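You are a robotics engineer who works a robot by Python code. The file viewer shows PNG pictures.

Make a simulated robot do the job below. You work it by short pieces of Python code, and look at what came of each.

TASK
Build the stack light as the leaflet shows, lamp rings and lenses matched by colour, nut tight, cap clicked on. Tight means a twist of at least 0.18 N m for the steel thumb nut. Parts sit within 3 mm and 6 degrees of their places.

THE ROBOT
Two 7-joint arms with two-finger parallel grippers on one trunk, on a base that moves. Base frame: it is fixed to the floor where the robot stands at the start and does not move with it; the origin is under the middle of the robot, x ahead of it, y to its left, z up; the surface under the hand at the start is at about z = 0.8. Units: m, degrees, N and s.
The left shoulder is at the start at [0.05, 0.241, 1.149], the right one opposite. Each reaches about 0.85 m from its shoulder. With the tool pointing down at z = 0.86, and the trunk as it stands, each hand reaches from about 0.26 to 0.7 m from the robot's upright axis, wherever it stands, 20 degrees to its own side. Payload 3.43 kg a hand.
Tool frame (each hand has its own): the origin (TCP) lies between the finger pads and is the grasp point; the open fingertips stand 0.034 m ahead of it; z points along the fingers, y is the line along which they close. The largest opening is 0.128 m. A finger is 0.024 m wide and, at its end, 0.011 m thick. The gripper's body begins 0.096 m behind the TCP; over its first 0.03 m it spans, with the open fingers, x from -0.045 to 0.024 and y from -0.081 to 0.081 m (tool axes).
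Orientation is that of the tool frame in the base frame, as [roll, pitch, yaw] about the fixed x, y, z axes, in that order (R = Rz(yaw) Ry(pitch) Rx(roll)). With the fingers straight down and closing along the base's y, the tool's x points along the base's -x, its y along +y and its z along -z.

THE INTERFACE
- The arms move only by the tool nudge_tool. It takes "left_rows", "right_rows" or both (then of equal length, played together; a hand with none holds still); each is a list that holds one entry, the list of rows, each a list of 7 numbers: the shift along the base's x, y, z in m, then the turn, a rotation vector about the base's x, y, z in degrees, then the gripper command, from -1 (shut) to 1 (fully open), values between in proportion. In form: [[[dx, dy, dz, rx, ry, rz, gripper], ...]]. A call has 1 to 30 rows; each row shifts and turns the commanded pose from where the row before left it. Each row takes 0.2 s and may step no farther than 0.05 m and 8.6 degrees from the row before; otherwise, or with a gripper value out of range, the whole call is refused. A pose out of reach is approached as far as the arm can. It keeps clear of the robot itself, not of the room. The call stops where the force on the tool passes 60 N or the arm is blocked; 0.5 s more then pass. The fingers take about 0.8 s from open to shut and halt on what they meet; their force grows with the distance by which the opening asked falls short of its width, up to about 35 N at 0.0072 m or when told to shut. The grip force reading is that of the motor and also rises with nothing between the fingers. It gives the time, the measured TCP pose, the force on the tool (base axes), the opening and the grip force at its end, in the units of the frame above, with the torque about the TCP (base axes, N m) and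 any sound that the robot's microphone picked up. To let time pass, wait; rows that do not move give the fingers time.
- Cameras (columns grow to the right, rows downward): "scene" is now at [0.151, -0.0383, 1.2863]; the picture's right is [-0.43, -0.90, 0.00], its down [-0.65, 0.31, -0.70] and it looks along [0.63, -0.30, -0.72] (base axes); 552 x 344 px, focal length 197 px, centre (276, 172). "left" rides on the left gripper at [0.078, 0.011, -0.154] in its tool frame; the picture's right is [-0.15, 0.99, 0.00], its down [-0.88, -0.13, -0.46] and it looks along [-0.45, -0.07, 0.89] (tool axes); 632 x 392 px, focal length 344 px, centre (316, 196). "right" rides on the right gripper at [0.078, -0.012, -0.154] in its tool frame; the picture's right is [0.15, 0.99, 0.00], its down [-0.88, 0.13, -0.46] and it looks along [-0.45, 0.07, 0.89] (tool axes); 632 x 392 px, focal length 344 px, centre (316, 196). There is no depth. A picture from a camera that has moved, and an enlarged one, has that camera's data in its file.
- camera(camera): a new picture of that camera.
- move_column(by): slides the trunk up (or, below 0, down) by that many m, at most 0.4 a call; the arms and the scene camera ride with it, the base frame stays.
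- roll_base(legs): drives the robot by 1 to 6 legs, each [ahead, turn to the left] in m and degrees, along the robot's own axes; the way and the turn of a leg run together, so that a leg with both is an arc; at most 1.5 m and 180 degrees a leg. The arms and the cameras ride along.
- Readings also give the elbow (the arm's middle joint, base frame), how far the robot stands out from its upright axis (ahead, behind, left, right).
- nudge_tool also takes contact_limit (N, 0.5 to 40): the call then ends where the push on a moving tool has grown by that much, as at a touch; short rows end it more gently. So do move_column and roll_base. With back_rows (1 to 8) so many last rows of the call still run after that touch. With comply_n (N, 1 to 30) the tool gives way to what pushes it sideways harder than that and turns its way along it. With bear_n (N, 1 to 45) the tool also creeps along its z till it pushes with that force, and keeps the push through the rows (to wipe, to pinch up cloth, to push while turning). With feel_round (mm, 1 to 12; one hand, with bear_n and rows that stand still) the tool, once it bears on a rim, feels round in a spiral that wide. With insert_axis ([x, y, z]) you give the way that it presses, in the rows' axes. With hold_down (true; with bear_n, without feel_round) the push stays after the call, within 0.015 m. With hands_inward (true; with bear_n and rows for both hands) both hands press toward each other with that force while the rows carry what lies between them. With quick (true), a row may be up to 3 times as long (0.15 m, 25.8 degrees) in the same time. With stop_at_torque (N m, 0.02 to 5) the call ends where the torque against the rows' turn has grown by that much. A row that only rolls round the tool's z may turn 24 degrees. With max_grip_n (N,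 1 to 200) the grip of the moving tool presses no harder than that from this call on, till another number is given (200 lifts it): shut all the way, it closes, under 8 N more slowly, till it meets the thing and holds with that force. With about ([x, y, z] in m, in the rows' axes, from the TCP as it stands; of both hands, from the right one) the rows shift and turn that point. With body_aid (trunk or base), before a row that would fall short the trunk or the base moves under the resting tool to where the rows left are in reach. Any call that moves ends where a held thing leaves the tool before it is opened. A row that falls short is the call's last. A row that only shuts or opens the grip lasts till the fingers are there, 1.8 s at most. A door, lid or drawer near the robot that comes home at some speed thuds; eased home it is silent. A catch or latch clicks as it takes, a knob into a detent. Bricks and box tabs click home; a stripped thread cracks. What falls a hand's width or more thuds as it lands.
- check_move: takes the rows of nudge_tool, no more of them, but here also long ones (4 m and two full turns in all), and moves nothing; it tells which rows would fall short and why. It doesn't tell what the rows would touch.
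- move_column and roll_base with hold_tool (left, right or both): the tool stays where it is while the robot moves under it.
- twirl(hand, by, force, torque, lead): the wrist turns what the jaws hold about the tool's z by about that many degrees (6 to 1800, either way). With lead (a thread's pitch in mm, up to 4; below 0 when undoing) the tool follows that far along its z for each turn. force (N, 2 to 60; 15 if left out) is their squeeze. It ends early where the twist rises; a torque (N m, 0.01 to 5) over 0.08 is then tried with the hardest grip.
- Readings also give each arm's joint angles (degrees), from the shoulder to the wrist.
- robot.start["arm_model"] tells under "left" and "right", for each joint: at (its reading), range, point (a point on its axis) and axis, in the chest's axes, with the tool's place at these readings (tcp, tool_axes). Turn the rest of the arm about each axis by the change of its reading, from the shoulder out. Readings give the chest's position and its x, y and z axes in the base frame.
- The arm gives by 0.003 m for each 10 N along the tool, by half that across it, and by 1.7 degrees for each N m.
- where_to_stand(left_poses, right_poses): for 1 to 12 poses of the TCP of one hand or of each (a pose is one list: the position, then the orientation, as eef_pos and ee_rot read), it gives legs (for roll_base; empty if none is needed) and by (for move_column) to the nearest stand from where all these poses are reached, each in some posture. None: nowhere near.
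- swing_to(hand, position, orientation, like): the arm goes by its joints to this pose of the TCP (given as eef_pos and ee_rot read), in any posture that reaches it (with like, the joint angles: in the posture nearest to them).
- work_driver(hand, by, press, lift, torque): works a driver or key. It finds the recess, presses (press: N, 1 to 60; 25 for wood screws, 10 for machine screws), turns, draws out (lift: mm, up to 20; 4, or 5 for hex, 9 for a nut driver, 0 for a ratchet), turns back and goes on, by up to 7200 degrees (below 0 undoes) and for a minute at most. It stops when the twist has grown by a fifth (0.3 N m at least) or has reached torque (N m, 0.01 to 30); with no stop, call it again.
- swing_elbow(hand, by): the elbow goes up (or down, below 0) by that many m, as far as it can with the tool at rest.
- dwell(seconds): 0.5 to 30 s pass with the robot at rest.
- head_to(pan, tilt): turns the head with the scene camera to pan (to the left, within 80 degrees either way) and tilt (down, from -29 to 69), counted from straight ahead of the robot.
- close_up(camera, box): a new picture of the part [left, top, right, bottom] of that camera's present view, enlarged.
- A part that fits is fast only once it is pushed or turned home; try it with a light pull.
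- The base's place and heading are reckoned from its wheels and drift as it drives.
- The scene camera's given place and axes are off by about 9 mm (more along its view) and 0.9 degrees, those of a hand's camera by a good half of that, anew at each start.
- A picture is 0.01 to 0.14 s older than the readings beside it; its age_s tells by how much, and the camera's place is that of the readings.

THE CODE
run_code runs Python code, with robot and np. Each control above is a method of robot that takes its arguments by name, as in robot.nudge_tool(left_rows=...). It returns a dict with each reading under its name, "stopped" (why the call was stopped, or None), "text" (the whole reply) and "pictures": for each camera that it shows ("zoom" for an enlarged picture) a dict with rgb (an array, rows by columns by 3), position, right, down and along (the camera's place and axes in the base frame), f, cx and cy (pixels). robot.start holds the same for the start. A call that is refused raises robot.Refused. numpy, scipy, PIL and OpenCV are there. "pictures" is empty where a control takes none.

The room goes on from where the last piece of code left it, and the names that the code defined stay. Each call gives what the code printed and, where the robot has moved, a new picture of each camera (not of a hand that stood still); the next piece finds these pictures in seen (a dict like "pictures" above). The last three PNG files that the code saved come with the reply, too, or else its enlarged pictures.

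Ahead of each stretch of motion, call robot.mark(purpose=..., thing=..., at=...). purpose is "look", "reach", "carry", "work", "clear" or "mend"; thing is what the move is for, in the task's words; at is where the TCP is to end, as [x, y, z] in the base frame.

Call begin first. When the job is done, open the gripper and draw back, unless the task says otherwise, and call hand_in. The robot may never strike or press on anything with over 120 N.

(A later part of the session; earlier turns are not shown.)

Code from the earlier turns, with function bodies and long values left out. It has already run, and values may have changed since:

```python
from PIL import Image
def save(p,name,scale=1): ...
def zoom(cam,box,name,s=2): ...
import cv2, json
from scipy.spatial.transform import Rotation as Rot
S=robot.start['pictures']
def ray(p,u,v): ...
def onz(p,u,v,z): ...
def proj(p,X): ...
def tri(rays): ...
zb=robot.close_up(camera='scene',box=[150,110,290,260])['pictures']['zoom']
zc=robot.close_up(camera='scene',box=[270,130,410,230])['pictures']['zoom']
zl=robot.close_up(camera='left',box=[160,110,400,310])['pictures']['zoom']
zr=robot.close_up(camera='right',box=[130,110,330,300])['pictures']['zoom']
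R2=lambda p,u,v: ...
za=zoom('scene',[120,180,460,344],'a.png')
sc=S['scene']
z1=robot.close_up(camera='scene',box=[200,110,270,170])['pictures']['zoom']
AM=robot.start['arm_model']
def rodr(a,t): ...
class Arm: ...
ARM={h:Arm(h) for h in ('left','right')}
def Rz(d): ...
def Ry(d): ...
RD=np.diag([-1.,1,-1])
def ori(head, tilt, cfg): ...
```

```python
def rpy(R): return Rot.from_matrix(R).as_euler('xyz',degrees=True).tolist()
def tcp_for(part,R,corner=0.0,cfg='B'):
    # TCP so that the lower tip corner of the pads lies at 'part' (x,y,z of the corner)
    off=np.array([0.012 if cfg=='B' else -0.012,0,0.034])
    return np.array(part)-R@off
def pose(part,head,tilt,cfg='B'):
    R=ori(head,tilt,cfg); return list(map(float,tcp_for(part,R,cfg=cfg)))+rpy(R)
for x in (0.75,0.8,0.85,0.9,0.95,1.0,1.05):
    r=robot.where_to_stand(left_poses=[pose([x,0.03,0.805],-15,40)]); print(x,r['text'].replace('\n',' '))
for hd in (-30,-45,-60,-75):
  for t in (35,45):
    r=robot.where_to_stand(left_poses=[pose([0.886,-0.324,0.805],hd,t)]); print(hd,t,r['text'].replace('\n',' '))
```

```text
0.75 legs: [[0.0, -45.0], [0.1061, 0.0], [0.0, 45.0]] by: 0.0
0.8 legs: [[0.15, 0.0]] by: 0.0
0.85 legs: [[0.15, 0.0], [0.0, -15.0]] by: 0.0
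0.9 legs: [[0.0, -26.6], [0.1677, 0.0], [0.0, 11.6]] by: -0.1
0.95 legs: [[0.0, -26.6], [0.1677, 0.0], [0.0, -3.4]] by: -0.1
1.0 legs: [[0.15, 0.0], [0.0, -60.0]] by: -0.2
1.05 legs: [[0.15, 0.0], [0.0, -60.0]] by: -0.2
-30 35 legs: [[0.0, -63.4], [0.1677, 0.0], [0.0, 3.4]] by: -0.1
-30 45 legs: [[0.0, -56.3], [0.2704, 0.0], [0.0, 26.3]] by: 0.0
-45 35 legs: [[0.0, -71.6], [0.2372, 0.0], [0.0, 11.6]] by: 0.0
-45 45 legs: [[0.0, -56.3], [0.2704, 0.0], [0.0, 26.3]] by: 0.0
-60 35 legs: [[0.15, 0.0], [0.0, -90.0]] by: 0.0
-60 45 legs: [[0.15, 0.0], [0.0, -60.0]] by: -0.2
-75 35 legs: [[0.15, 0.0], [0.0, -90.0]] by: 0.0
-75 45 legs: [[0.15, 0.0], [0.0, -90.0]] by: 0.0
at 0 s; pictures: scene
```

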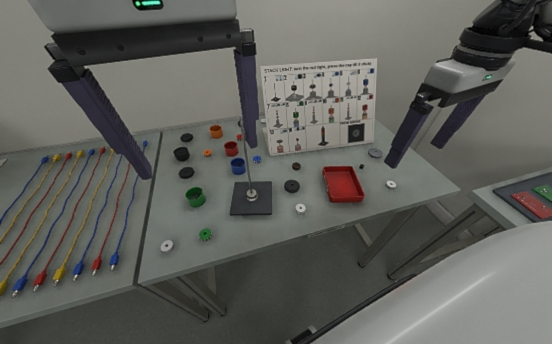

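```python
from scipy.optimize import least_squares
import pickle
DEL={c:np.zeros(6) for c in ('scene','left','right')}   # camera corrections in camera axes: rotvec, shift
SIZE={'scene':(552,344),'left':(632,392),'right':(632,392)}
def campose(p,D=None):
    D=DEL[p['cam']] if D is None else D
    R=np.stack([p['right'],p['down'],p['along']],1).astype(float)
    U,_,V=np.linalg.svd(R);R=U@V
    return np.array(p['position'])+R@D[3:], R@Rot.from_rotvec(D[:3]).as_matrix()
def cproj(p,X,D=None):
    o,R=campose(p,D); q=(np.asarray(X)-o)@R
    return np.stack([p['cx']+p['f']*q[...,0]/q[...,2],p['cy']+p['f']*q[...,1]/q[...,2]],-1)
def cray(p,uv,D=None):
    o,R=campose(p,D); uv=np.asarray(uv,float)
    d=np.stack([(uv[...,0]-p['cx'])/p['f'],(uv[...,1]-p['cy'])/p['f'],np.ones(uv.shape[:-1])],-1)@R.T
    return o,d/np.linalg.norm(d,axis=-1,keepdims=True)
def conz(p,uv,z,D=None):
    o,d=cray(p,uv,D); return o+d*((z-o[2])/d[...,2])[...,None]
FULL={}
def full(cam):
    p=robot.camera(camera=cam)['pictures'][cam]; p['cam']=cam; FULL[cam]=p; return p
def grab(cam,X,size=0.09,maxz=6):
    P=FULL[cam]; u,v=cproj(P,X); o,R=campose(P); dep=((np.array(X)-o)@R)[2]
    W,H=SIZE[cam]
    if dep<0.02 or not(0<u<W and 0<v<H): return None
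    h=min(H,max(H/maxz,P['f']*size/dep)); w=h*W/H
    l=min(max(u-w/2,0),W-w); t=min(max(v-h/2,0),H-h)
    p=robot.close_up(camera=cam,box=[float(l),float(t),float(l+w),float(t+h)])['pictures']['zoom']; p['cam']=cam; return p
def sheet(ims,name,cols=3,labels=None,w=None):
    ims=[np.ascontiguousarray(i) for i in ims]
    if w: ims=[cv2.resize(i,(w,int(i.shape[0]*w/i.shape[1])),interpolation=cv2.INTER_AREA if w<i.shape[1] else cv2.INTER_CUBIC) for i in ims]
    H=max(i.shape[0] for i in ims);W=max(i.shape[1] for i in ims);rows=(len(ims)+cols-1)//cols
    out=np.zeros((rows*H,cols*W,3),np.uint8)
    for k,i in enumerate(ims):
        i=i.copy()
        if labels: cv2.putText(i,labels[k],(4,16),cv2.FONT_HERSHEY_SIMPLEX,0.55,(255,255,0),1)
        out[k//cols*H:k//cols*H+i.shape[0],k%cols*W:k%cols*W+i.shape[1]]=i
    Image.fromarray(out).save(name)
LM=dict(wN=[.4147,-.2382,.812],wL=[.457,.1203,.812],gring=[.4502,.0287,.812],div1=[.696,.039,.812],div2=[.908,.007,.812],div3=[.4965,-.2575,.812],div4=[.91,-.232,.812],
 wR=[.361,-.5326,.812],w4=[.886,-.324,.812],oring=[.7696,-.0486,.812],rring=[.815,-.19,.812],bring=[.662,-.2045,.812],burnt=[.57,-.3146,.812],lid=[.505,-.619,.812],
 cap=[.466,-.508,.82],glens=[.569,.0275,.836],blens=[.65,-.126,.836],olens=[.877,-.11,.836],rlens=[.744,-.135,.836],housing=[.788,.0345,.836],boss=[.508,-.123,.828],tip=[.511,-.127,1.075])
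LM={k:np.array(v) for k,v in LM.items()}
PICS={}
for cam,names in dict(scene=list(LM),left=['wN','wL','gring','div1','bring','glens','blens','boss','cap'],right=['wR','cap','div3','burnt','bring','blens']).items():
    full(cam); ims=[]
    for n in names:
        p=grab(cam,LM[n],0.075); PICS[(cam,0,n)]=p; ims.append(p['rgb'])
    sheet(ims,cam+'.png',cols=4 if cam=='scene' else 3,labels=names,w=None if cam!='scene' else 400)
```

```text
at 0 s; pictures: scene.png, left.png, right.png
```

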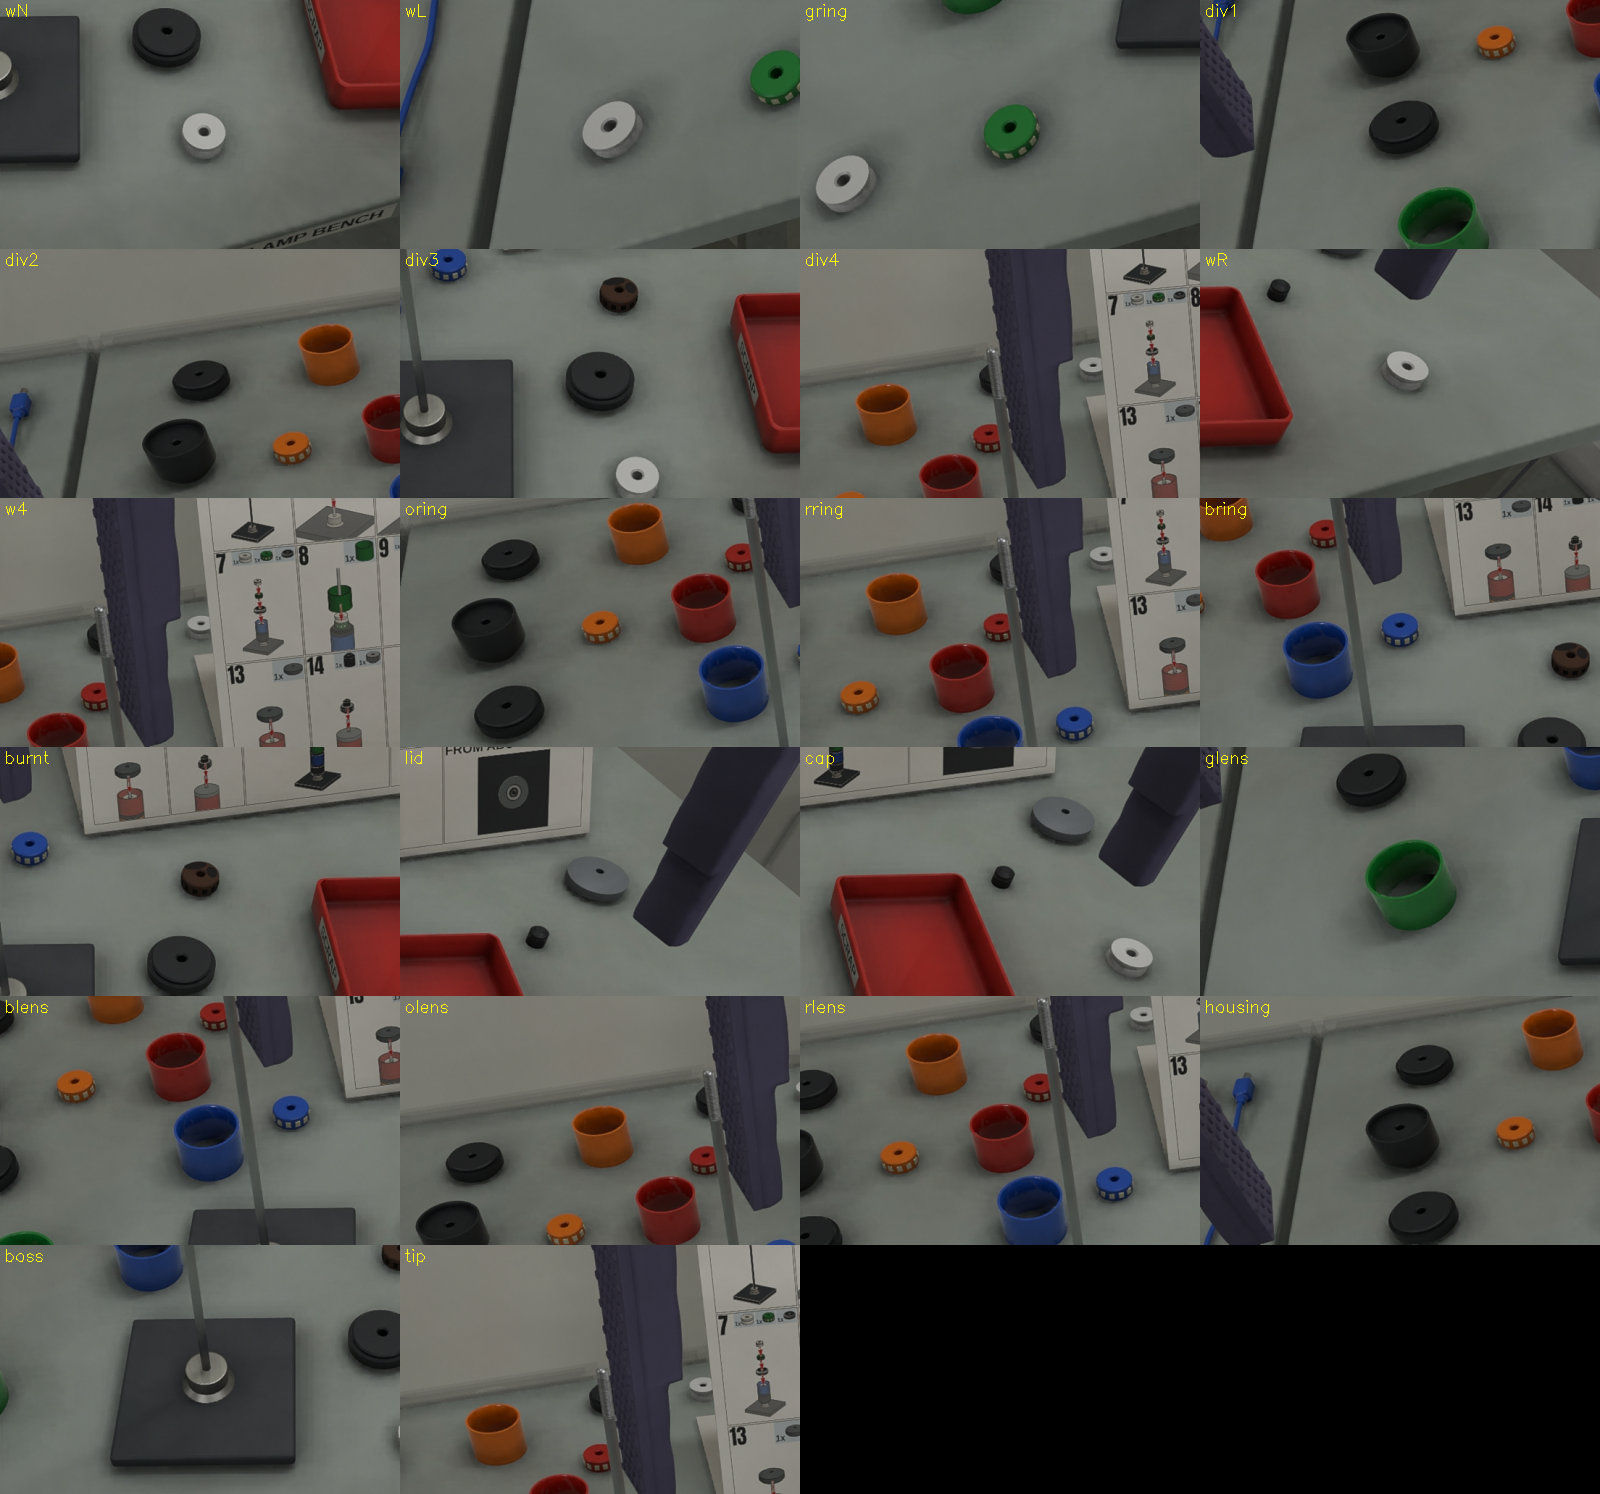

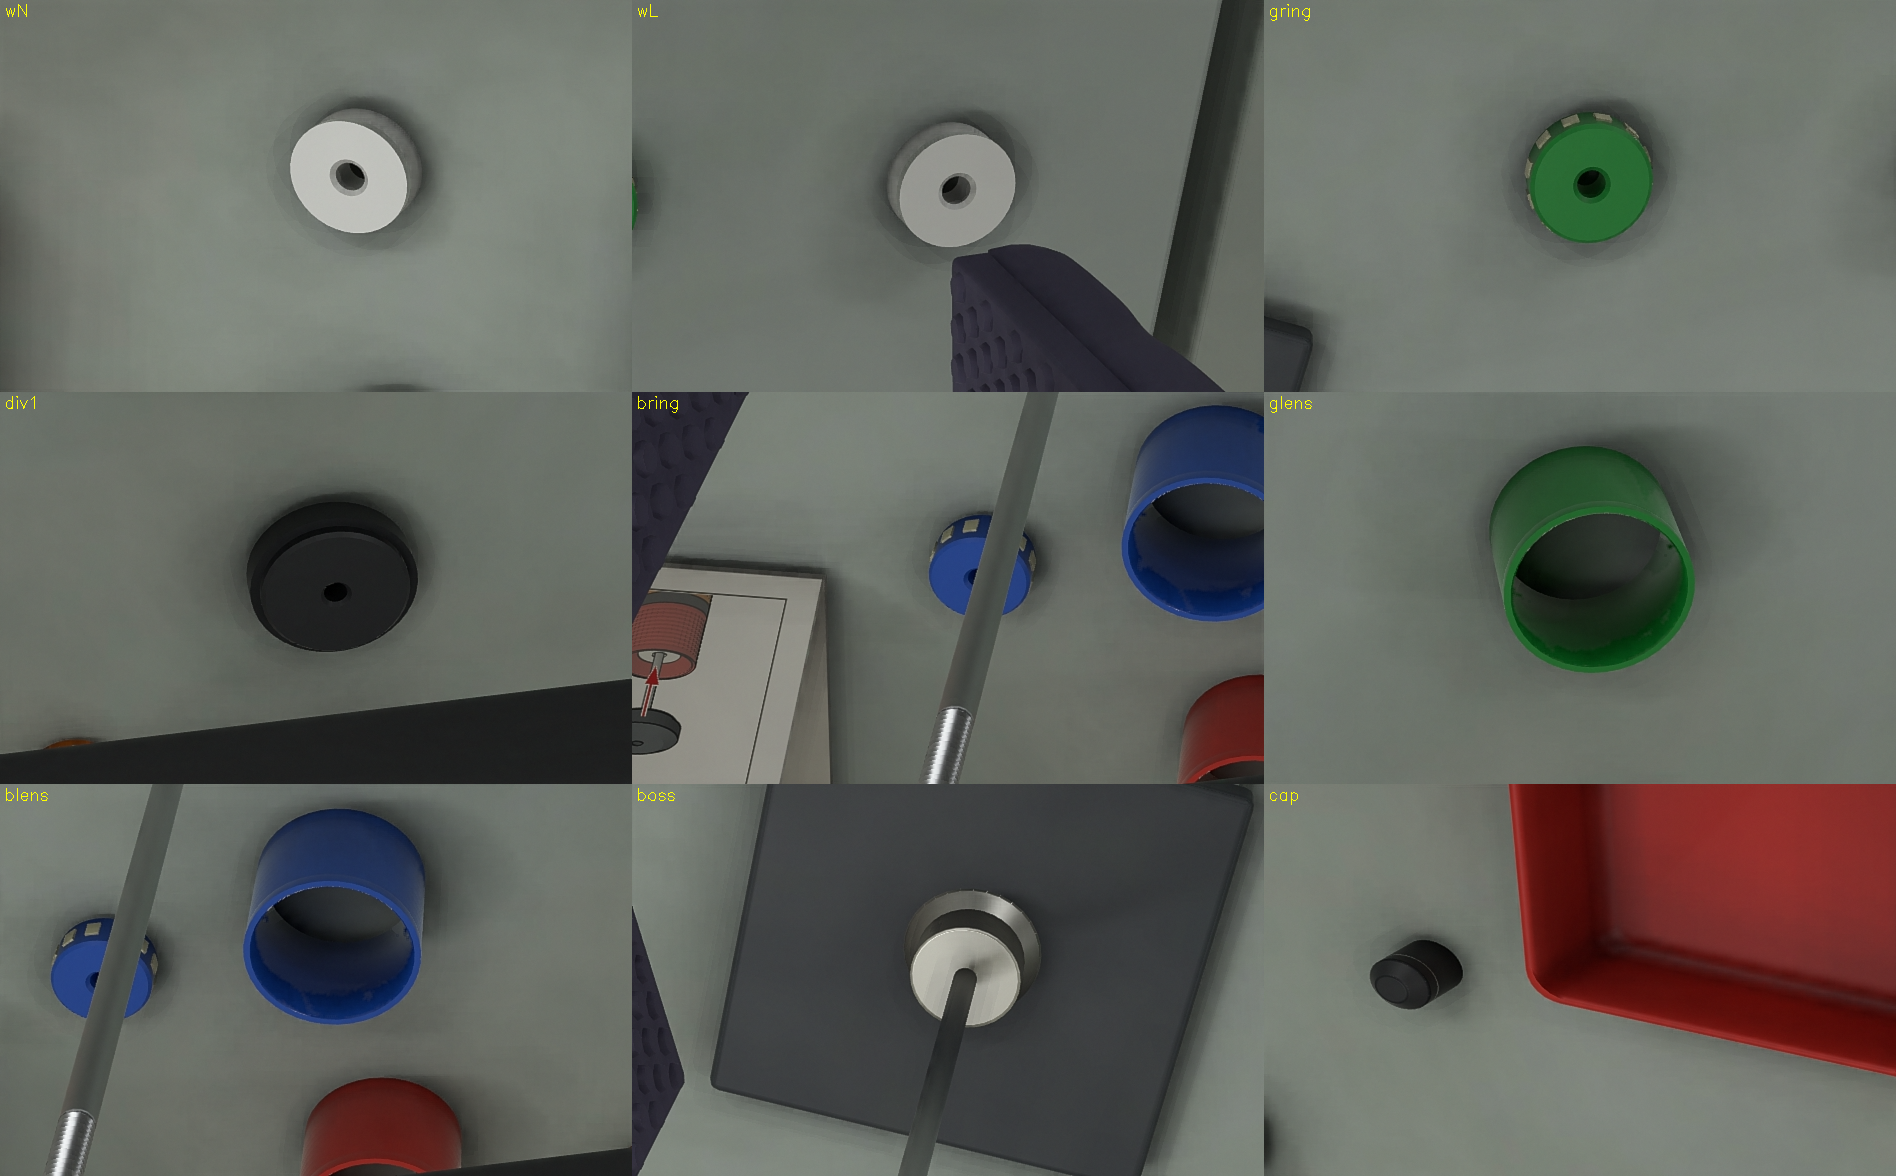

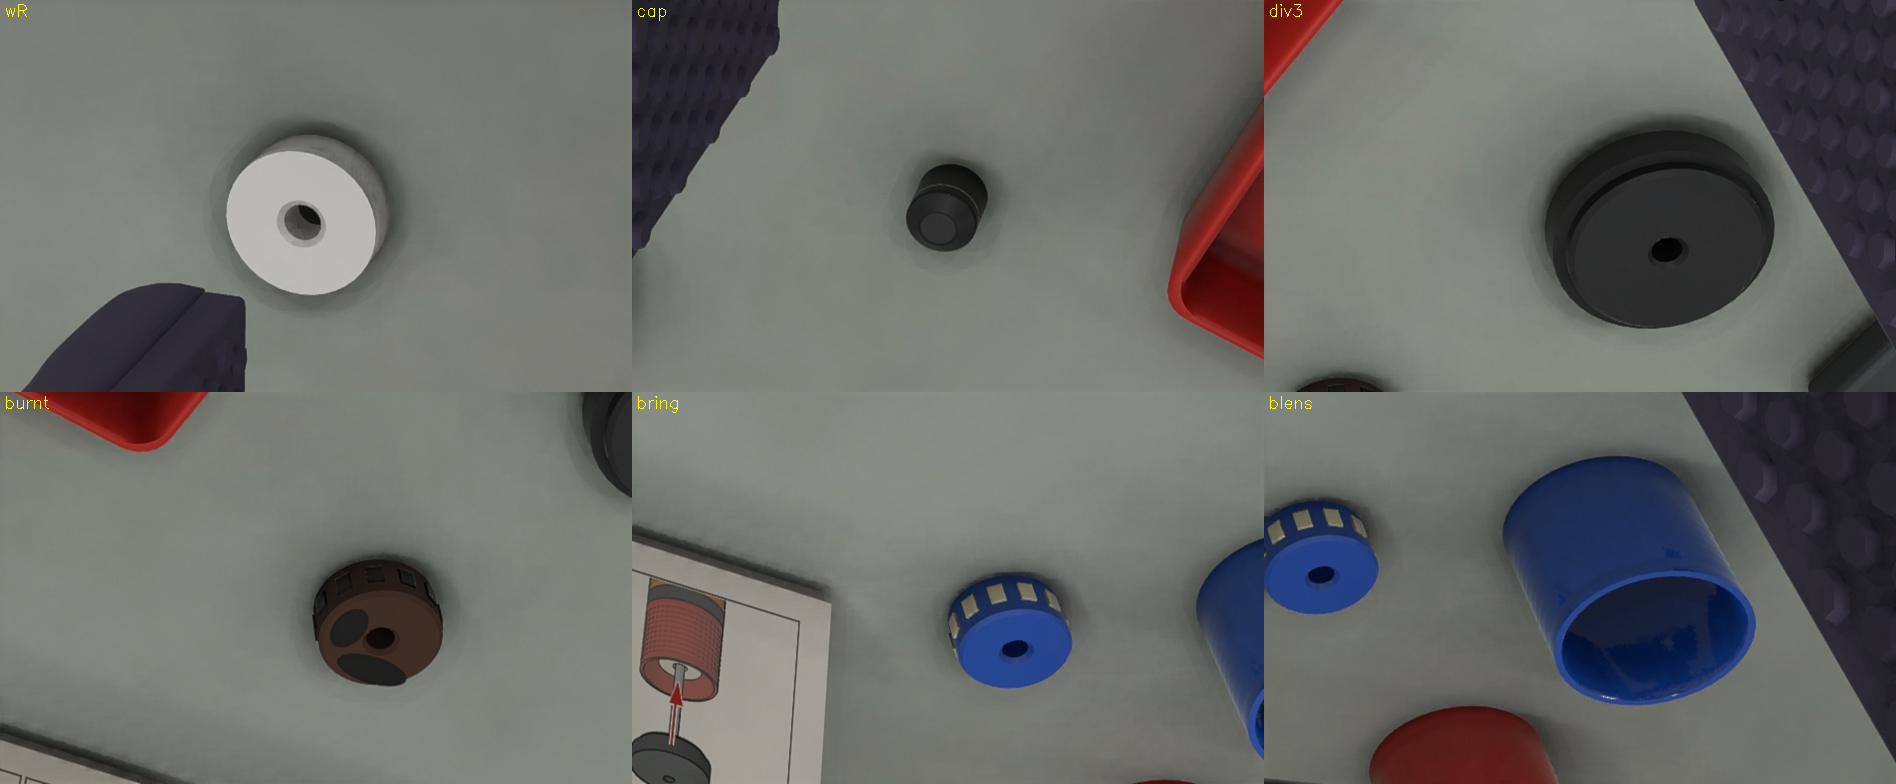

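```python
from scipy.ndimage import map_coordinates, gaussian_filter
RES=0.0002
def rect(p,X,half=0.045,res=RES):
    n=int(half/res); g=(np.arange(-n,n+1))*res
    P=np.stack(list(np.meshgrid(X[0]+g,X[1]+g))+[np.full((2*n+1,2*n+1),X[2])],-1)   # [row=y, col=x]
    uv=cproj(p,P)-0.5
    im=cv2.remap(p['rgb'].astype(np.float32),uv[...,0].astype(np.float32),uv[...,1].astype(np.float32),cv2.INTER_LINEAR,borderMode=cv2.BORDER_REPLICATE)
    return im,n
def findcirc(p,X,radii,search=0.012,scales=np.arange(0.94,1.061,0.01),arc=None):
    im,n=rect(p,X,half=max(radii)*1.1+search+0.003)
    L=np.log(gaussian_filter(im,(1.2,1.2,0))+12)
    gx=np.gradient(L,axis=1);gy=np.gradient(L,axis=0)
    Jxx=(gx*gx).sum(2);Jyy=(gy*gy).sum(2);Jxy=(gx*gy).sum(2);mag=np.sqrt(Jxx+Jyy)+1e-9
    w=np.tanh(mag/0.06); c2=(w*(Jxx-Jyy)/mag**2).astype(np.float32); s2=(w*2*Jxy/mag**2).astype(np.float32)
    best=(-1,)
    m=int(search/RES)
    for s in scales:
        k=int(max(radii)*s/RES)+3; yy,xx=np.mgrid[-k:k+1,-k:k+1]; rr=np.hypot(xx,yy); th=np.arctan2(yy,xx)
        K=sum(np.exp(-0.5*((rr-r*s/RES)/0.8)**2)/np.sqrt(r) for r in radii); K/=K.sum()
        sc=cv2.filter2D(c2,-1,(K*np.cos(2*th)).astype(np.float32))+cv2.filter2D(s2,-1,(K*np.sin(2*th)).astype(np.float32))
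        sub=sc[n-m:n+m+1,n-m:n+m+1]; j,i=np.unravel_index(sub.argmax(),sub.shape)
        if sub[j,i]>best[0]: best=(float(sub[j,i]),n-m+i,n-m+j,s)
    sco,cx,cy,s=best
    th=np.linspace(0,2*np.pi,180,endpoint=False); r0=radii[0]; r=r0*s/RES
    for wd in (4,2.5):
        off=np.arange(-wd,wd+.01,0.25); xs=cx+np.outer(np.cos(th),r+off); ys=cy+np.outer(np.sin(th),r+off)
        G=np.sqrt(sum((map_coordinates(gx[...,c],[ys,xs],order=1)*np.cos(th)[:,None]+map_coordinates(gy[...,c],[ys,xs],order=1)*np.sin(th)[:,None])**2 for c in range(3)))
        k=G.argmax(1); ok=(k>0)&(k<len(off)-1)&(G.max(1)>0.012)
        ex=xs[np.arange(180),k][ok];ey=ys[np.arange(180),k][ok]
        if ok.sum()<20: break
        f=least_squares(lambda v:np.hypot(ex-v[0],ey-v[1])-v[2],[cx,cy,r],loss='cauchy',f_scale=0.5); cx,cy,r=f.x
    inl=float((np.abs(f.fun)<0.8).sum()/180) if ok.sum()>=20 else 0
    C=np.array([X[0]+(cx-n)*RES,X[1]+(cy-n)*RES,X[2]]); o,_=campose(p)
    return dict(C=C,r=r*RES,uv=cproj(p,C),ang=r*RES/np.linalg.norm(C-o),score=sco,inl=inl,p=p)
def draw(p,circs,col=(255,255,0),im=None):
    im=np.clip((p['rgb']/255.)**0.6*255,0,255).astype(np.uint8) if im is None else im
    th=np.linspace(0,2*np.pi,48,endpoint=False)
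    for C,r in circs:
        uv=cproj(p,np.array(C)+np.stack([r*np.cos(th),r*np.sin(th),0*th],1))-0.5
        for u,v in uv: cv2.circle(im,(int(round(u)),int(round(v))),1,col,-1)
        u,v=cproj(p,C)-0.5; cv2.drawMarker(im,(int(round(u)),int(round(v))),(255,0,255),cv2.MARKER_CROSS,7,1)
    return im
KIND=lambda n:'white' if n[0]=='w' else 'ring' if (n.endswith('ring') or n=='burnt') else 'div' if n.startswith('div') else 'lens' if n.endswith('lens') else n
ims=[];labs=[]
for (cam,n,rad) in [('left','wN',[.015]),('left','wL',[.015]),('right','wR',[.015]),('left','gring',[.015]),('right','bring',[.015]),('left','div1',[.022]),('right','div3',[.022]),('left','glens',[.025,.023]),('left','blens',[.025,.023]),('right','blens',[.025,.023]),('left','boss',[.013]),('scene','housing',[.025,.023])]:
    p=PICS[(cam,0,n)]; f=findcirc(p,LM[n],rad,search=0.02,scales=np.arange(0.85,1.151,0.01))
    print(cam,n,f['C'],round(f['r'],5),round(f['score'],2),round(f['inl'],2)); ims.append(draw(p,[(f['C'],f['r'])]));labs.append(cam+n)
sheet(ims,'a.png',cols=3,labels=labs,w=520)
```

```text
left wN [ 0.4115 -0.2289  0.812 ] 0.01396 0.99 1.0
left wL [0.4562 0.1226 0.812 ] 0.01383 0.98 0.96
right wR [ 0.3672 -0.5354  0.812 ] 0.01471 0.99 0.99
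left gring [0.4477 0.0317 0.812 ] 0.0147 0.9 0.74
right bring [ 0.6703 -0.1859  0.812 ] 0.01589 0.53 0.36
left div1 [0.6985 0.0449 0.812 ] 0.02225 0.84 0.62
right div3 [ 0.5008 -0.2384  0.812 ] 0.02558 0.55 0.53
left glens [0.5706 0.0322 0.836 ] 0.02459 0.91 0.74
left blens [ 0.6417 -0.1198  0.836 ] 0.02476 0.92 0.88
right blens [ 0.6646 -0.1061  0.836 ] 0.02126 0.34 0.15
left boss [ 0.5081 -0.1185  0.828 ] 0.01395 0.89 0.78
scene housing [0.7855 0.0364 0.836 ] 0.02474 0.75 0.66
at 0 s; pictures: a.png
```

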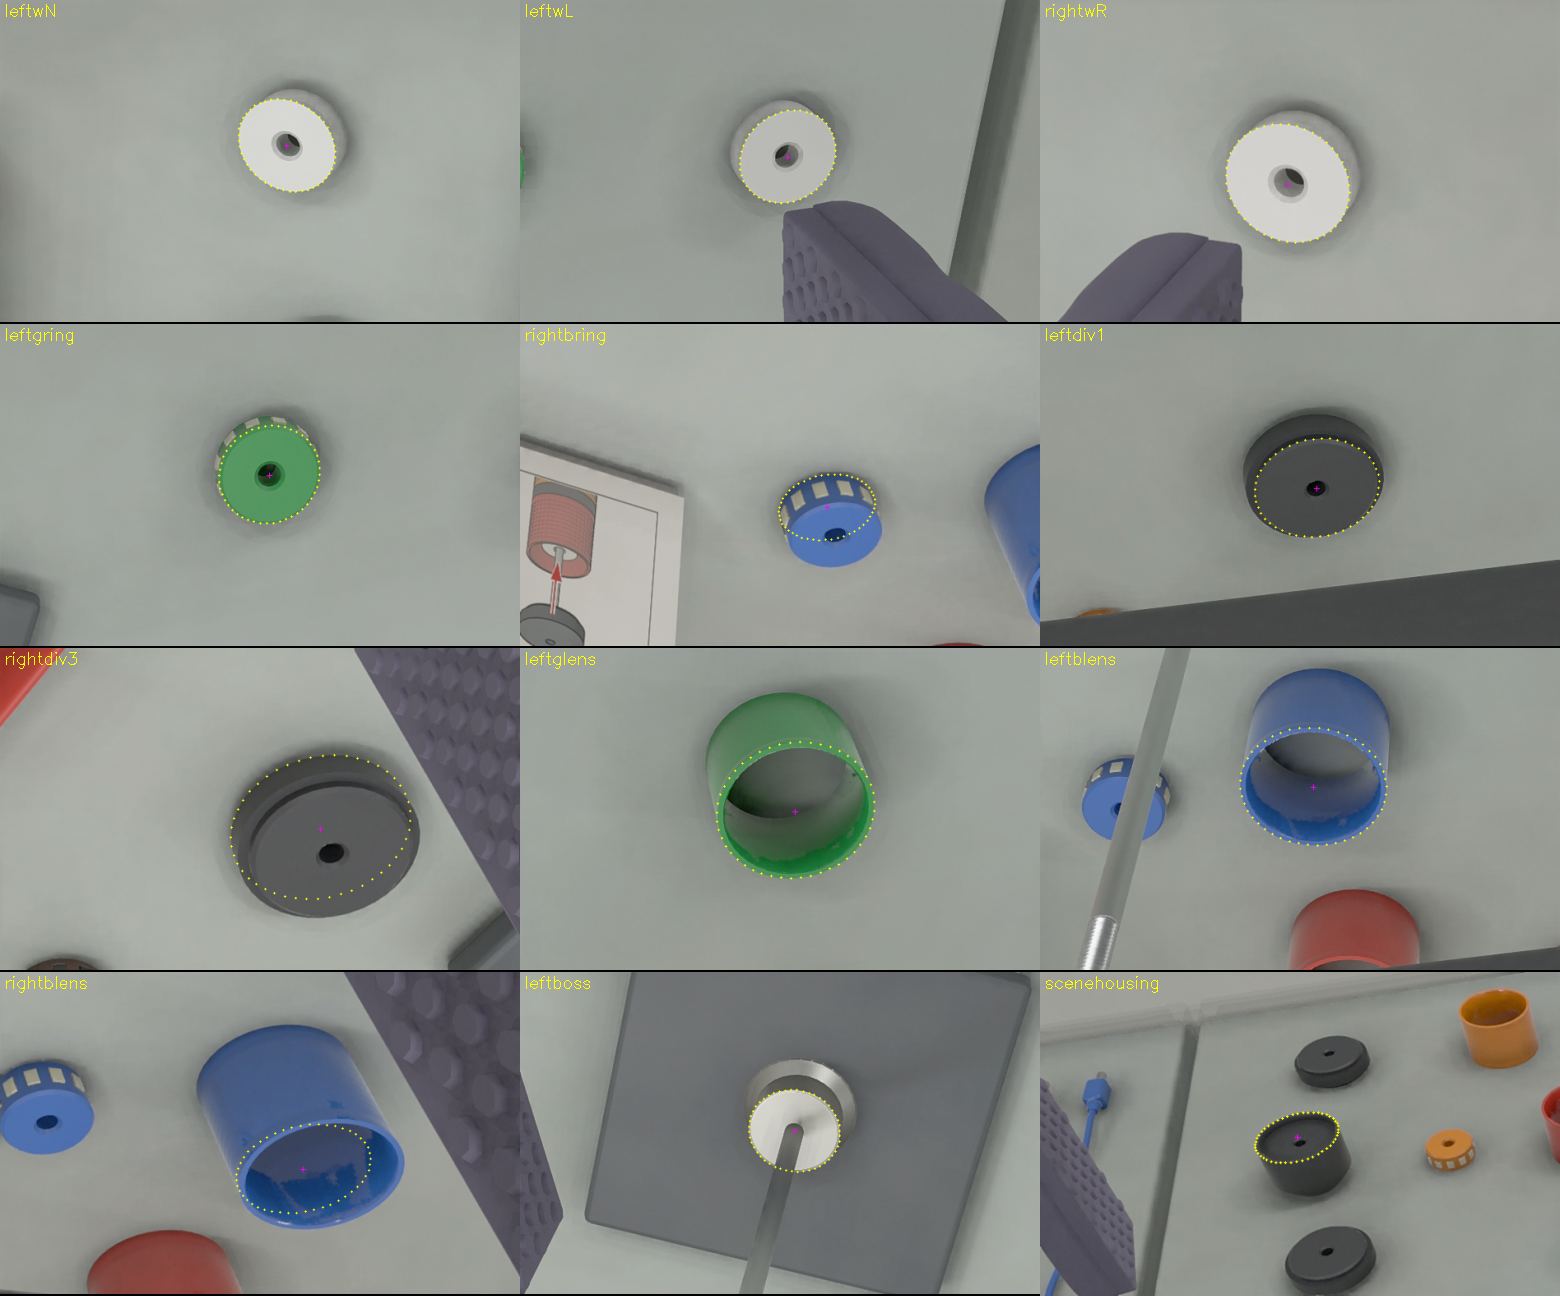

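```python
def Rof(r,h): return Rot.from_euler('xyz',r[h+'_ee_rot'],degrees=True).as_matrix()
def Pof(r,h): return np.array(r[h+'_eef_pos'],float)
ST=robot.start
ims=[]
for h in ('left','right'):
    R=Rof(ST,h);P=Pof(ST,h)
    for sy in (-1,1):
        p=grab(h,P+R@np.array([0,sy*0.064,0.028]),0.05); PICS[(h,0,'f%d'%sy)]=p
        im=np.clip((p['rgb']/255.)**0.55*255,0,255).astype(np.uint8)
        for sx in (-1,1):
            for z in (0.034,0.024,0.014):
                u,v=cproj(p,P+R@np.array([sx*.012,sy*.064,z])); cv2.drawMarker(im,(int(u),int(v)),(255,255,0),cv2.MARKER_CROSS,7,1)
        ims.append(im)
sheet(ims,'a.png',cols=2,w=948)
zoom('scene',[370,0,552,180],'b.png'); zoom('scene',[30,0,280,190],'c.png')
```

```text
at 0 s; pictures: a.png, b.png, c.png
```

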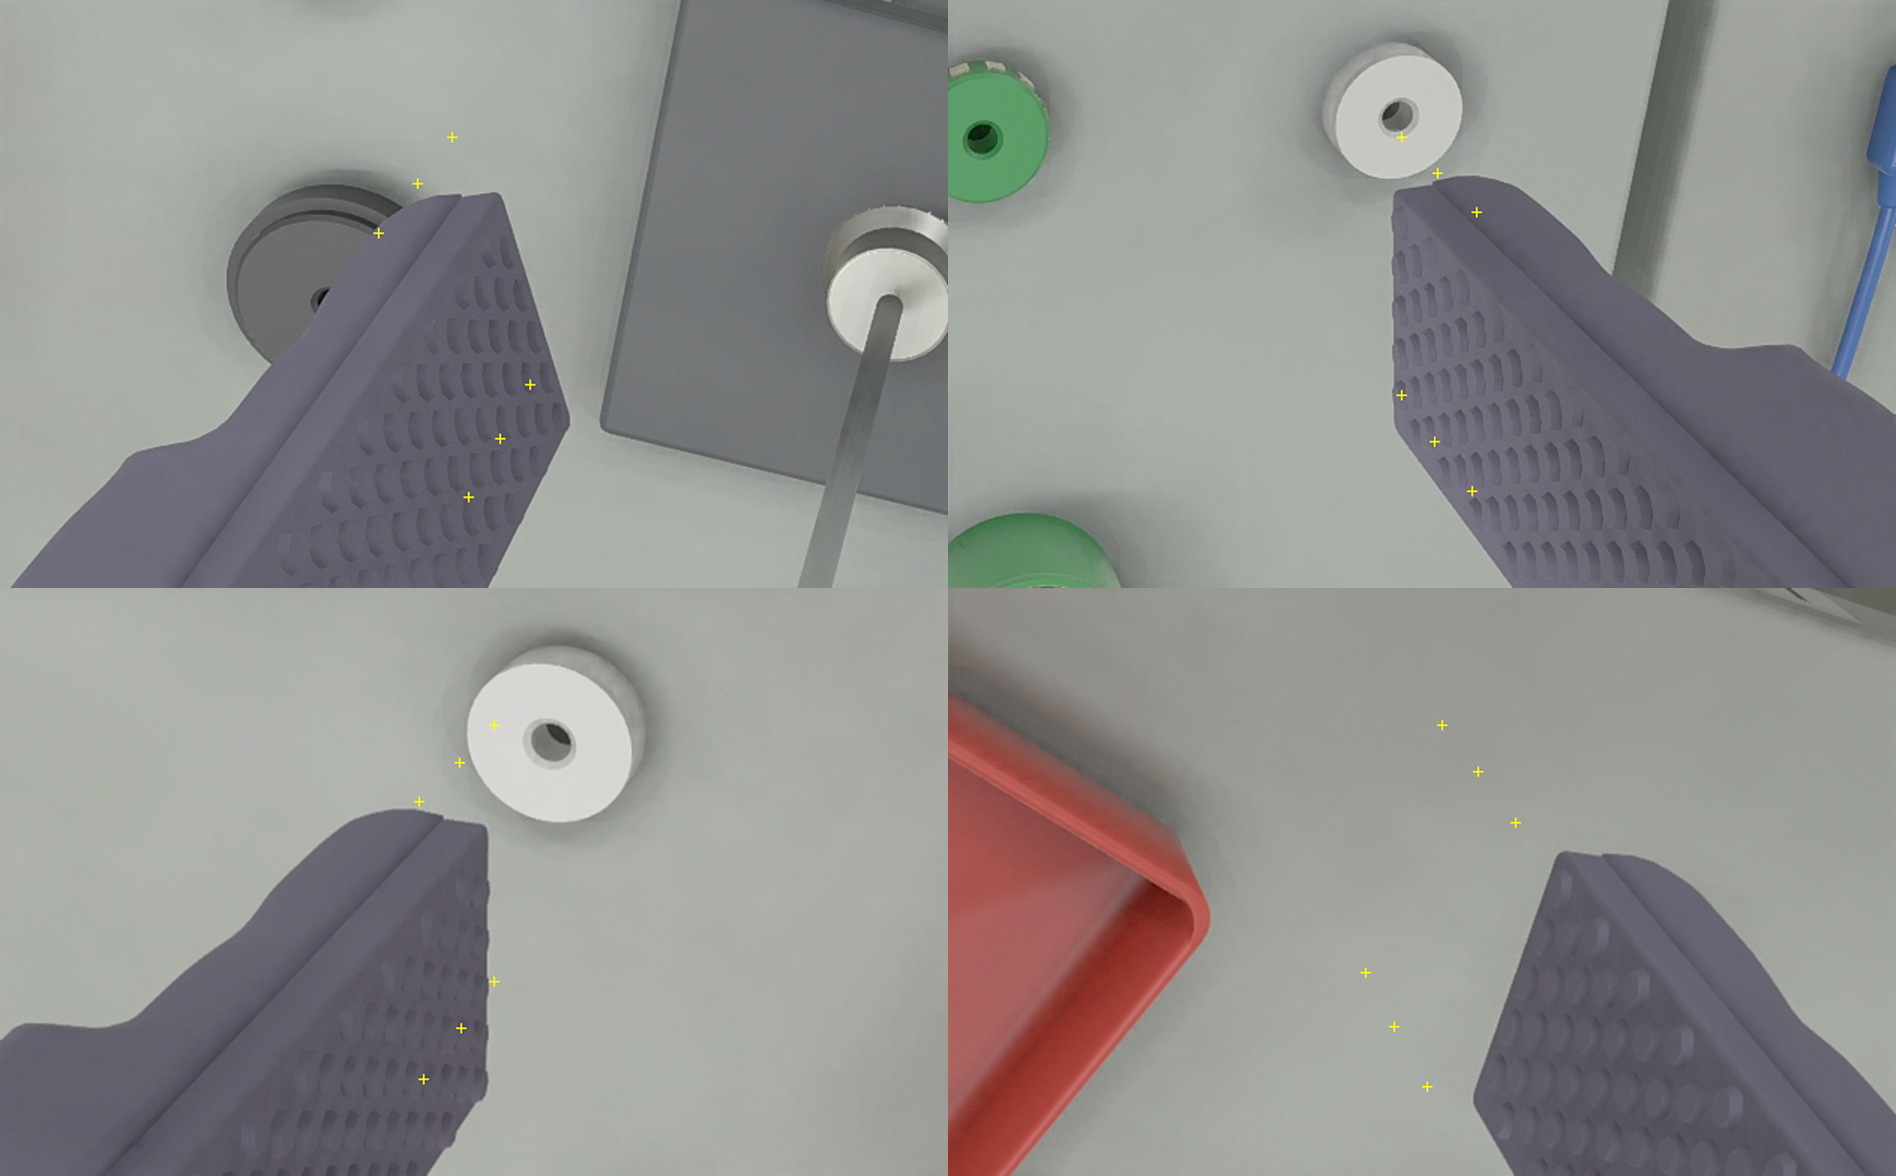

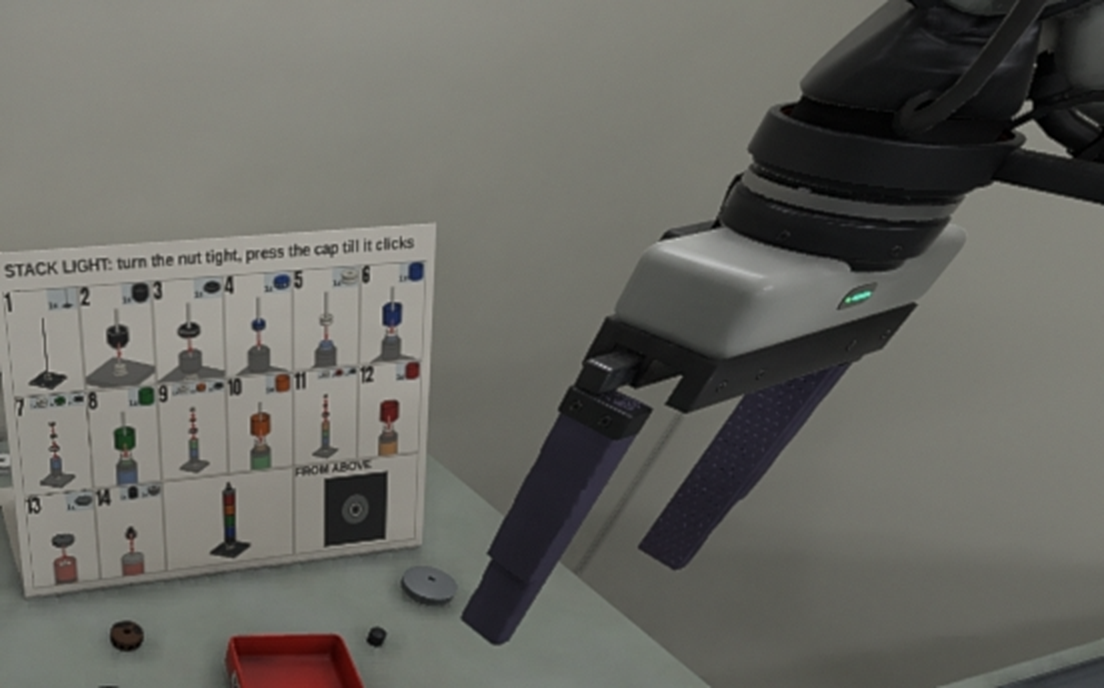

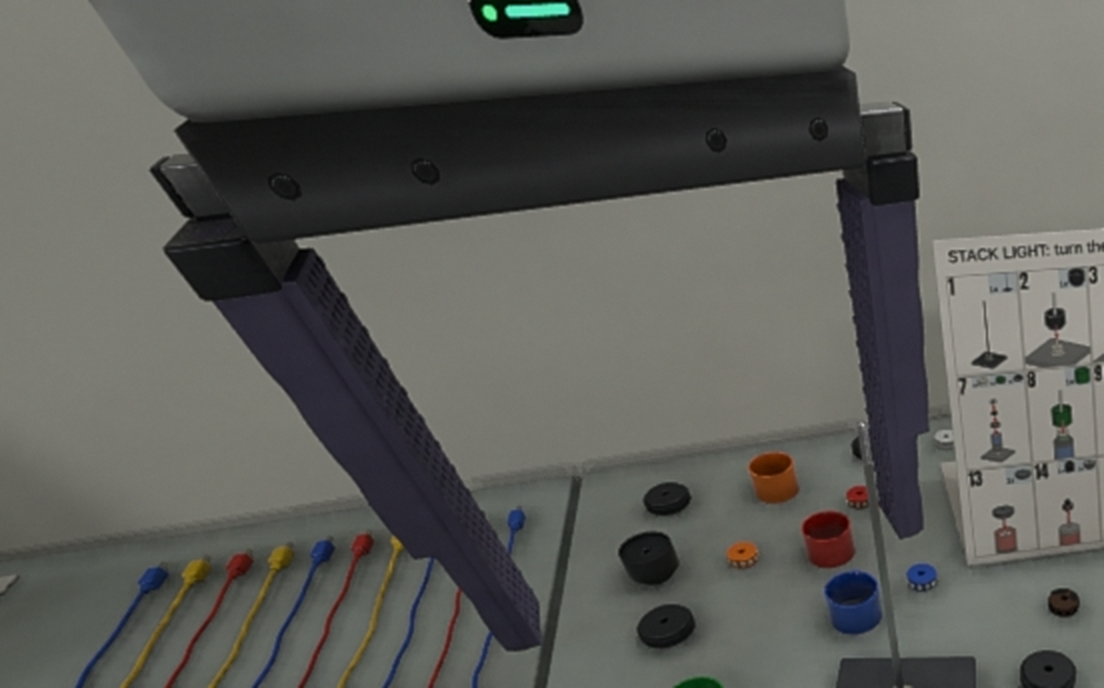

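```python
OBS=[]   # dict(p,name,uv,ang,view)
FOBS=[]  # finger corner observations: (p, P, R, sx, sy, opening, uv)
for h,sy,sx,uv in [('left',-1,1,(500,192)),('left',-1,-1,(570,423)),('left',1,1,(446,189)),('left',1,-1,(447,427)),('right',-1,1,(487,238)),('right',-1,-1,(487,508)),('right',1,1,(612,263)),('right',1,-1,(525,514))]:
    p=PICS[(h,0,'f%d'%sy)]
    # camera pose in the tool frame, nominal
    FOBS.append((p,Pof(ST,h),Rof(ST,h),sx,sy,0.128,np.array(uv)/1.5))
    Rt=Rof(ST,h); print(h,Rt.T@(p['position']-Pof(ST,h)),Rt.T@p['along'],Rt.T@p['right'])
RAD=dict(white=.014,ring=.0148,div=.0223,lens=.025,housing=.025,boss=.014,lid=.025)
HT=dict(white=.012,ring=.012,div=.014,lens=.036,housing=.036,boss=.028,lid=.012,cap=.02,tip=.275,nut=.012)
Z0=0.8
RADII=lambda k:[RAD[k],RAD[k]-.002] if k in('lens','housing') else [RAD[k]]
VIEWOFF={}
def bundle(verbose=True,use=None):
    global Z0
    obs=[o for o in OBS if (use is None or use(o))]
    names=sorted({o['name'] for o in obs}); kinds=sorted({KIND(n) for n in names}); rk=[k for k in kinds if k in RAD]
    views=sorted({o['view'] for o in obs if o['view'][0]!='scene'})
    x0=np.r_[DEL['scene'],DEL['left'],DEL['right'],Z0,0.012,0.064,[HT[k] for k in kinds],[RAD[k] for k in rk],np.concatenate([LM[n][:2] for n in names]),np.zeros(6*len(views))]
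    def unpack(x):
        D=dict(scene=x[0:6],left=x[6:12],right=x[12:18]); i=21
        H=dict(zip(kinds,x[i:i+len(kinds)])); i+=len(kinds); Rr=dict(zip(rk,x[i:i+len(rk)])); i+=len(rk)
        L={n:np.r_[x[i+2*j:i+2*j+2],x[18]+H[KIND(n)]] for j,n in enumerate(names)}; i+=2*len(names)
        V={v:x[i+6*j:i+6*j+6] for j,v in enumerate(views)}
        return D,H,Rr,L,V
    def res(x,det=False):
        D,H,Rr,L,V=unpack(x); out=[];dd=[]; cache={}
        for o in obs:
            p=o['p']; 
            if o['view'] not in cache: cache[o['view']]=campose(p,D[p['cam']]+V.get(o['view'],0))
            c,R=cache[o['view']]; q=(L[o['name']]-c)@R
            e=(q[:2]/q[2]-(o['uv']-[p['cx'],p['cy']])/p['f']); dist=np.linalg.norm(q)
            sig=np.hypot(0.0005 if p['cam']=='scene' else 0.0003,0.00012/dist)*o.get('s',1)
            ea=(Rr[KIND(o['name'])]/dist-o['ang']) if o.get('ang') else 0
            out+=[e[0]/sig,e[1]/sig,ea/sig]; dd.append((o['view'],o['name'],np.round(e*q[2]*1000,2),round(ea*dist*1000,2)))
        for p,P,R,sx,sy,op,uv in FOBS:
            X=P+R@np.array([sx*x[19],sy*(op/2+x[20]-0.064),0.034]); e=(cproj(p,X,D[p['cam']])-uv)/p['f']
            out+=list(e/(0.002)); dd.append((p['cam'],'finger',np.round(e*200,2)))
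        out+=list(D['scene'][:3]/0.016)+list(D['scene'][3:]/0.012)
        for h in('left','right'): out+=list(D[h][:3]/0.01)+list(D[h][3:]/0.007)
        out+=[(x[18]-0.8)/0.01,(x[19]-0.012)/0.0005,(x[20]-0.064)/0.0007]
        out+=[(H[k]-HT0[k][0])/HT0[k][1] for k in kinds]
        for v in views: out+=list(V[v][:3]/0.002)+list(V[v][3:]/0.0005)
        return dd if det else np.array(out)
    f=least_squares(res,x0,loss='soft_l1',f_scale=2.0,x_scale=0.001,max_nfev=25)
    D,H,Rr,L,V=unpack(f.x); DEL.update({k:v.copy() for k,v in D.items()}); HT.update(H); RAD.update(Rr); LM.update(L); Z0=f.x[18]; VIEWOFF.update(V)
    print('cost',round(f.cost,1),'n',len(obs),'Z0',round(Z0,4),'pad',f.x[19:21])
    for c in D: print(c,np.degrees(D[c][:3]).round(2),(D[c][3:]*1000).round(1))
    print({k:round(float(v)*1000,2) for k,v in H.items()},{k:round(float(v)*1000,2) for k,v in Rr.items()})
    if verbose:
        for d in res(f.x,True): print(d)
    for v in views: print(v,np.degrees(V[v][:3]).round(2),(V[v][3:]*1000).round(2))
    return f
HT0=dict(white=(.012,.002),ring=(.012,.002),div=(.014,.003),lens=(.036,.004),housing=(.036,.005),boss=(.028,.005),lid=(.012,.004),cap=(.02,.005),tip=(.275,.02),nut=(.012,.004))
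seed={('right','bring'):(1015-632,649-392),('right','div3'):(1667-1264,250),('right','blens'):(1655-1264,637-392),('right','burnt'):(380,638-392),('right','wR'):(302,222)}
ims=[];labs=[]
for (cam,v,n),p in PICS.items():
    if n not in LM or KIND(n) not in RAD or (cam,n) in [('scene','div4'),('left','bring')]: continue
    X=conz(p,seed[(cam,n)],LM[n][2]) if (cam,n) in seed else LM[n]
    f=findcirc(p,X,RADII(KIND(n)),search=0.004 if (cam,n) in seed else 0.011,scales=np.arange(0.93,1.08,0.01))
    f.update(name=n,view=(cam,0)); OBS.append(f); print(cam,n,f['C'],round(f['r'],4),round(f['score'],2),round(f['inl'],2))
    im=draw(p,[(f['C'],f['r'])]); u,v=f['uv'].astype(int); u=min(max(u,110),im.shape[1]-110); v=min(max(v,100),im.shape[0]-100); ims.append(im[v-100:v+100,u-110:u+110]);labs.append(cam[0]+n)
sheet(ims,'a.png',cols=7,labels=labs)
```

```text
left [ 0.0758  0.0101 -0.153 ] [-0.4523 -0.0647  0.8895] [-0.1449  0.9895 -0.0016]
left [ 0.0758  0.0101 -0.153 ] [-0.4523 -0.0647  0.8895] [-0.1449  0.9895 -0.0016]
left [ 0.0758  0.0101 -0.153 ] [-0.4523 -0.0647  0.8895] [-0.1449  0.9895 -0.0016]
left [ 0.0758  0.0101 -0.153 ] [-0.4523 -0.0647  0.8895] [-0.1449  0.9895 -0.0016]
right [ 0.0778 -0.0104 -0.1537] [-0.4504  0.0662  0.8903] [0.1467 0.9892 0.0005]
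right [ 0.0778 -0.0104 -0.1537] [-0.4504  0.0662  0.8903] [0.1467 0.9892 0.0005]
right [ 0.0778 -0.0104 -0.1537] [-0.4504  0.0662  0.8903] [0.1467 0.9892 0.0005]
right [ 0.0778 -0.0104 -0.1537] [-0.4504  0.0662  0.8903] [0.1467 0.9892 0.0005]
scene wN [ 0.4092 -0.2381  0.812 ] 0.0141 0.98 0.99
scene wL [0.4545 0.1157 0.812 ] 0.014 0.98 0.97
scene gring [0.4457 0.0239 0.812 ] 0.0148 0.92 0.82
scene div1 [0.6997 0.0372 0.812 ] 0.0223 0.84 0.56
scene div2 [0.9069 0.008  0.812 ] 0.0224 0.84 0.42
scene div3 [ 0.4947 -0.2567  0.812 ] 0.0233 0.75 0.28
scene wR [ 0.364  -0.5434  0.812 ] 0.0142 0.96 0.89
scene w4 [ 0.8846 -0.3248  0.812 ] 0.0144 0.62 0.42
scene oring [ 0.769  -0.0488  0.812 ] 0.0147 0.88 0.53
scene rring [ 0.8142 -0.1895  0.812 ] 0.015 0.62 0.38
scene bring [ 0.6589 -0.2032  0.812 ] 0.0149 0.91 0.62
scene burnt [ 0.5669 -0.3133  0.812 ] 0.0149 0.92 0.68
scene lid [ 0.502  -0.6141  0.812 ] 0.025 0.66 0.69
scene glens [0.57   0.0245 0.836 ] 0.0247 0.89 0.75
scene blens [ 0.6413 -0.1286  0.836 ] 0.0248 0.87 0.66
scene olens [ 0.876  -0.1091  0.836 ] 0.0245 0.83 0.37
scene rlens [ 0.7421 -0.1338  0.836 ] 0.0248 0.87 0.67
scene housing [0.7855 0.0364 0.836 ] 0.0247 0.75 0.66
scene boss [ 0.5071 -0.1273  0.828 ] 0.0142 0.89 0.82
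left wN [ 0.4115 -0.2289  0.812 ] 0.014 0.99 1.0
left wL [0.4562 0.1226 0.812 ] 0.0138 0.97 0.96
left gring [0.4476 0.0317 0.812 ] 0.0147 0.89 0.74
left div1 [0.6985 0.0448 0.812 ] 0.0222 0.85 0.63
left glens [0.5706 0.0322 0.836 ] 0.0246 0.91 0.74
left blens [ 0.6417 -0.1198  0.836 ] 0.0248 0.92 0.88
left boss [ 0.5081 -0.1185  0.828 ] 0.0139 0.89 0.81
right wR [ 0.3672 -0.5354  0.812 ] 0.0147 0.99 0.99
right div3 [ 0.5088 -0.2327  0.812 ] 0.0236 0.79 0.56
right burnt [ 0.5838 -0.2951  0.812 ] 0.0157 0.91 0.86
right bring [ 0.6825 -0.1794  0.812 ] 0.0157 0.95 0.71
right blens [ 0.6664 -0.0993  0.836 ] 0.0265 0.9 0.76
at 0 s; pictures: a.png
```

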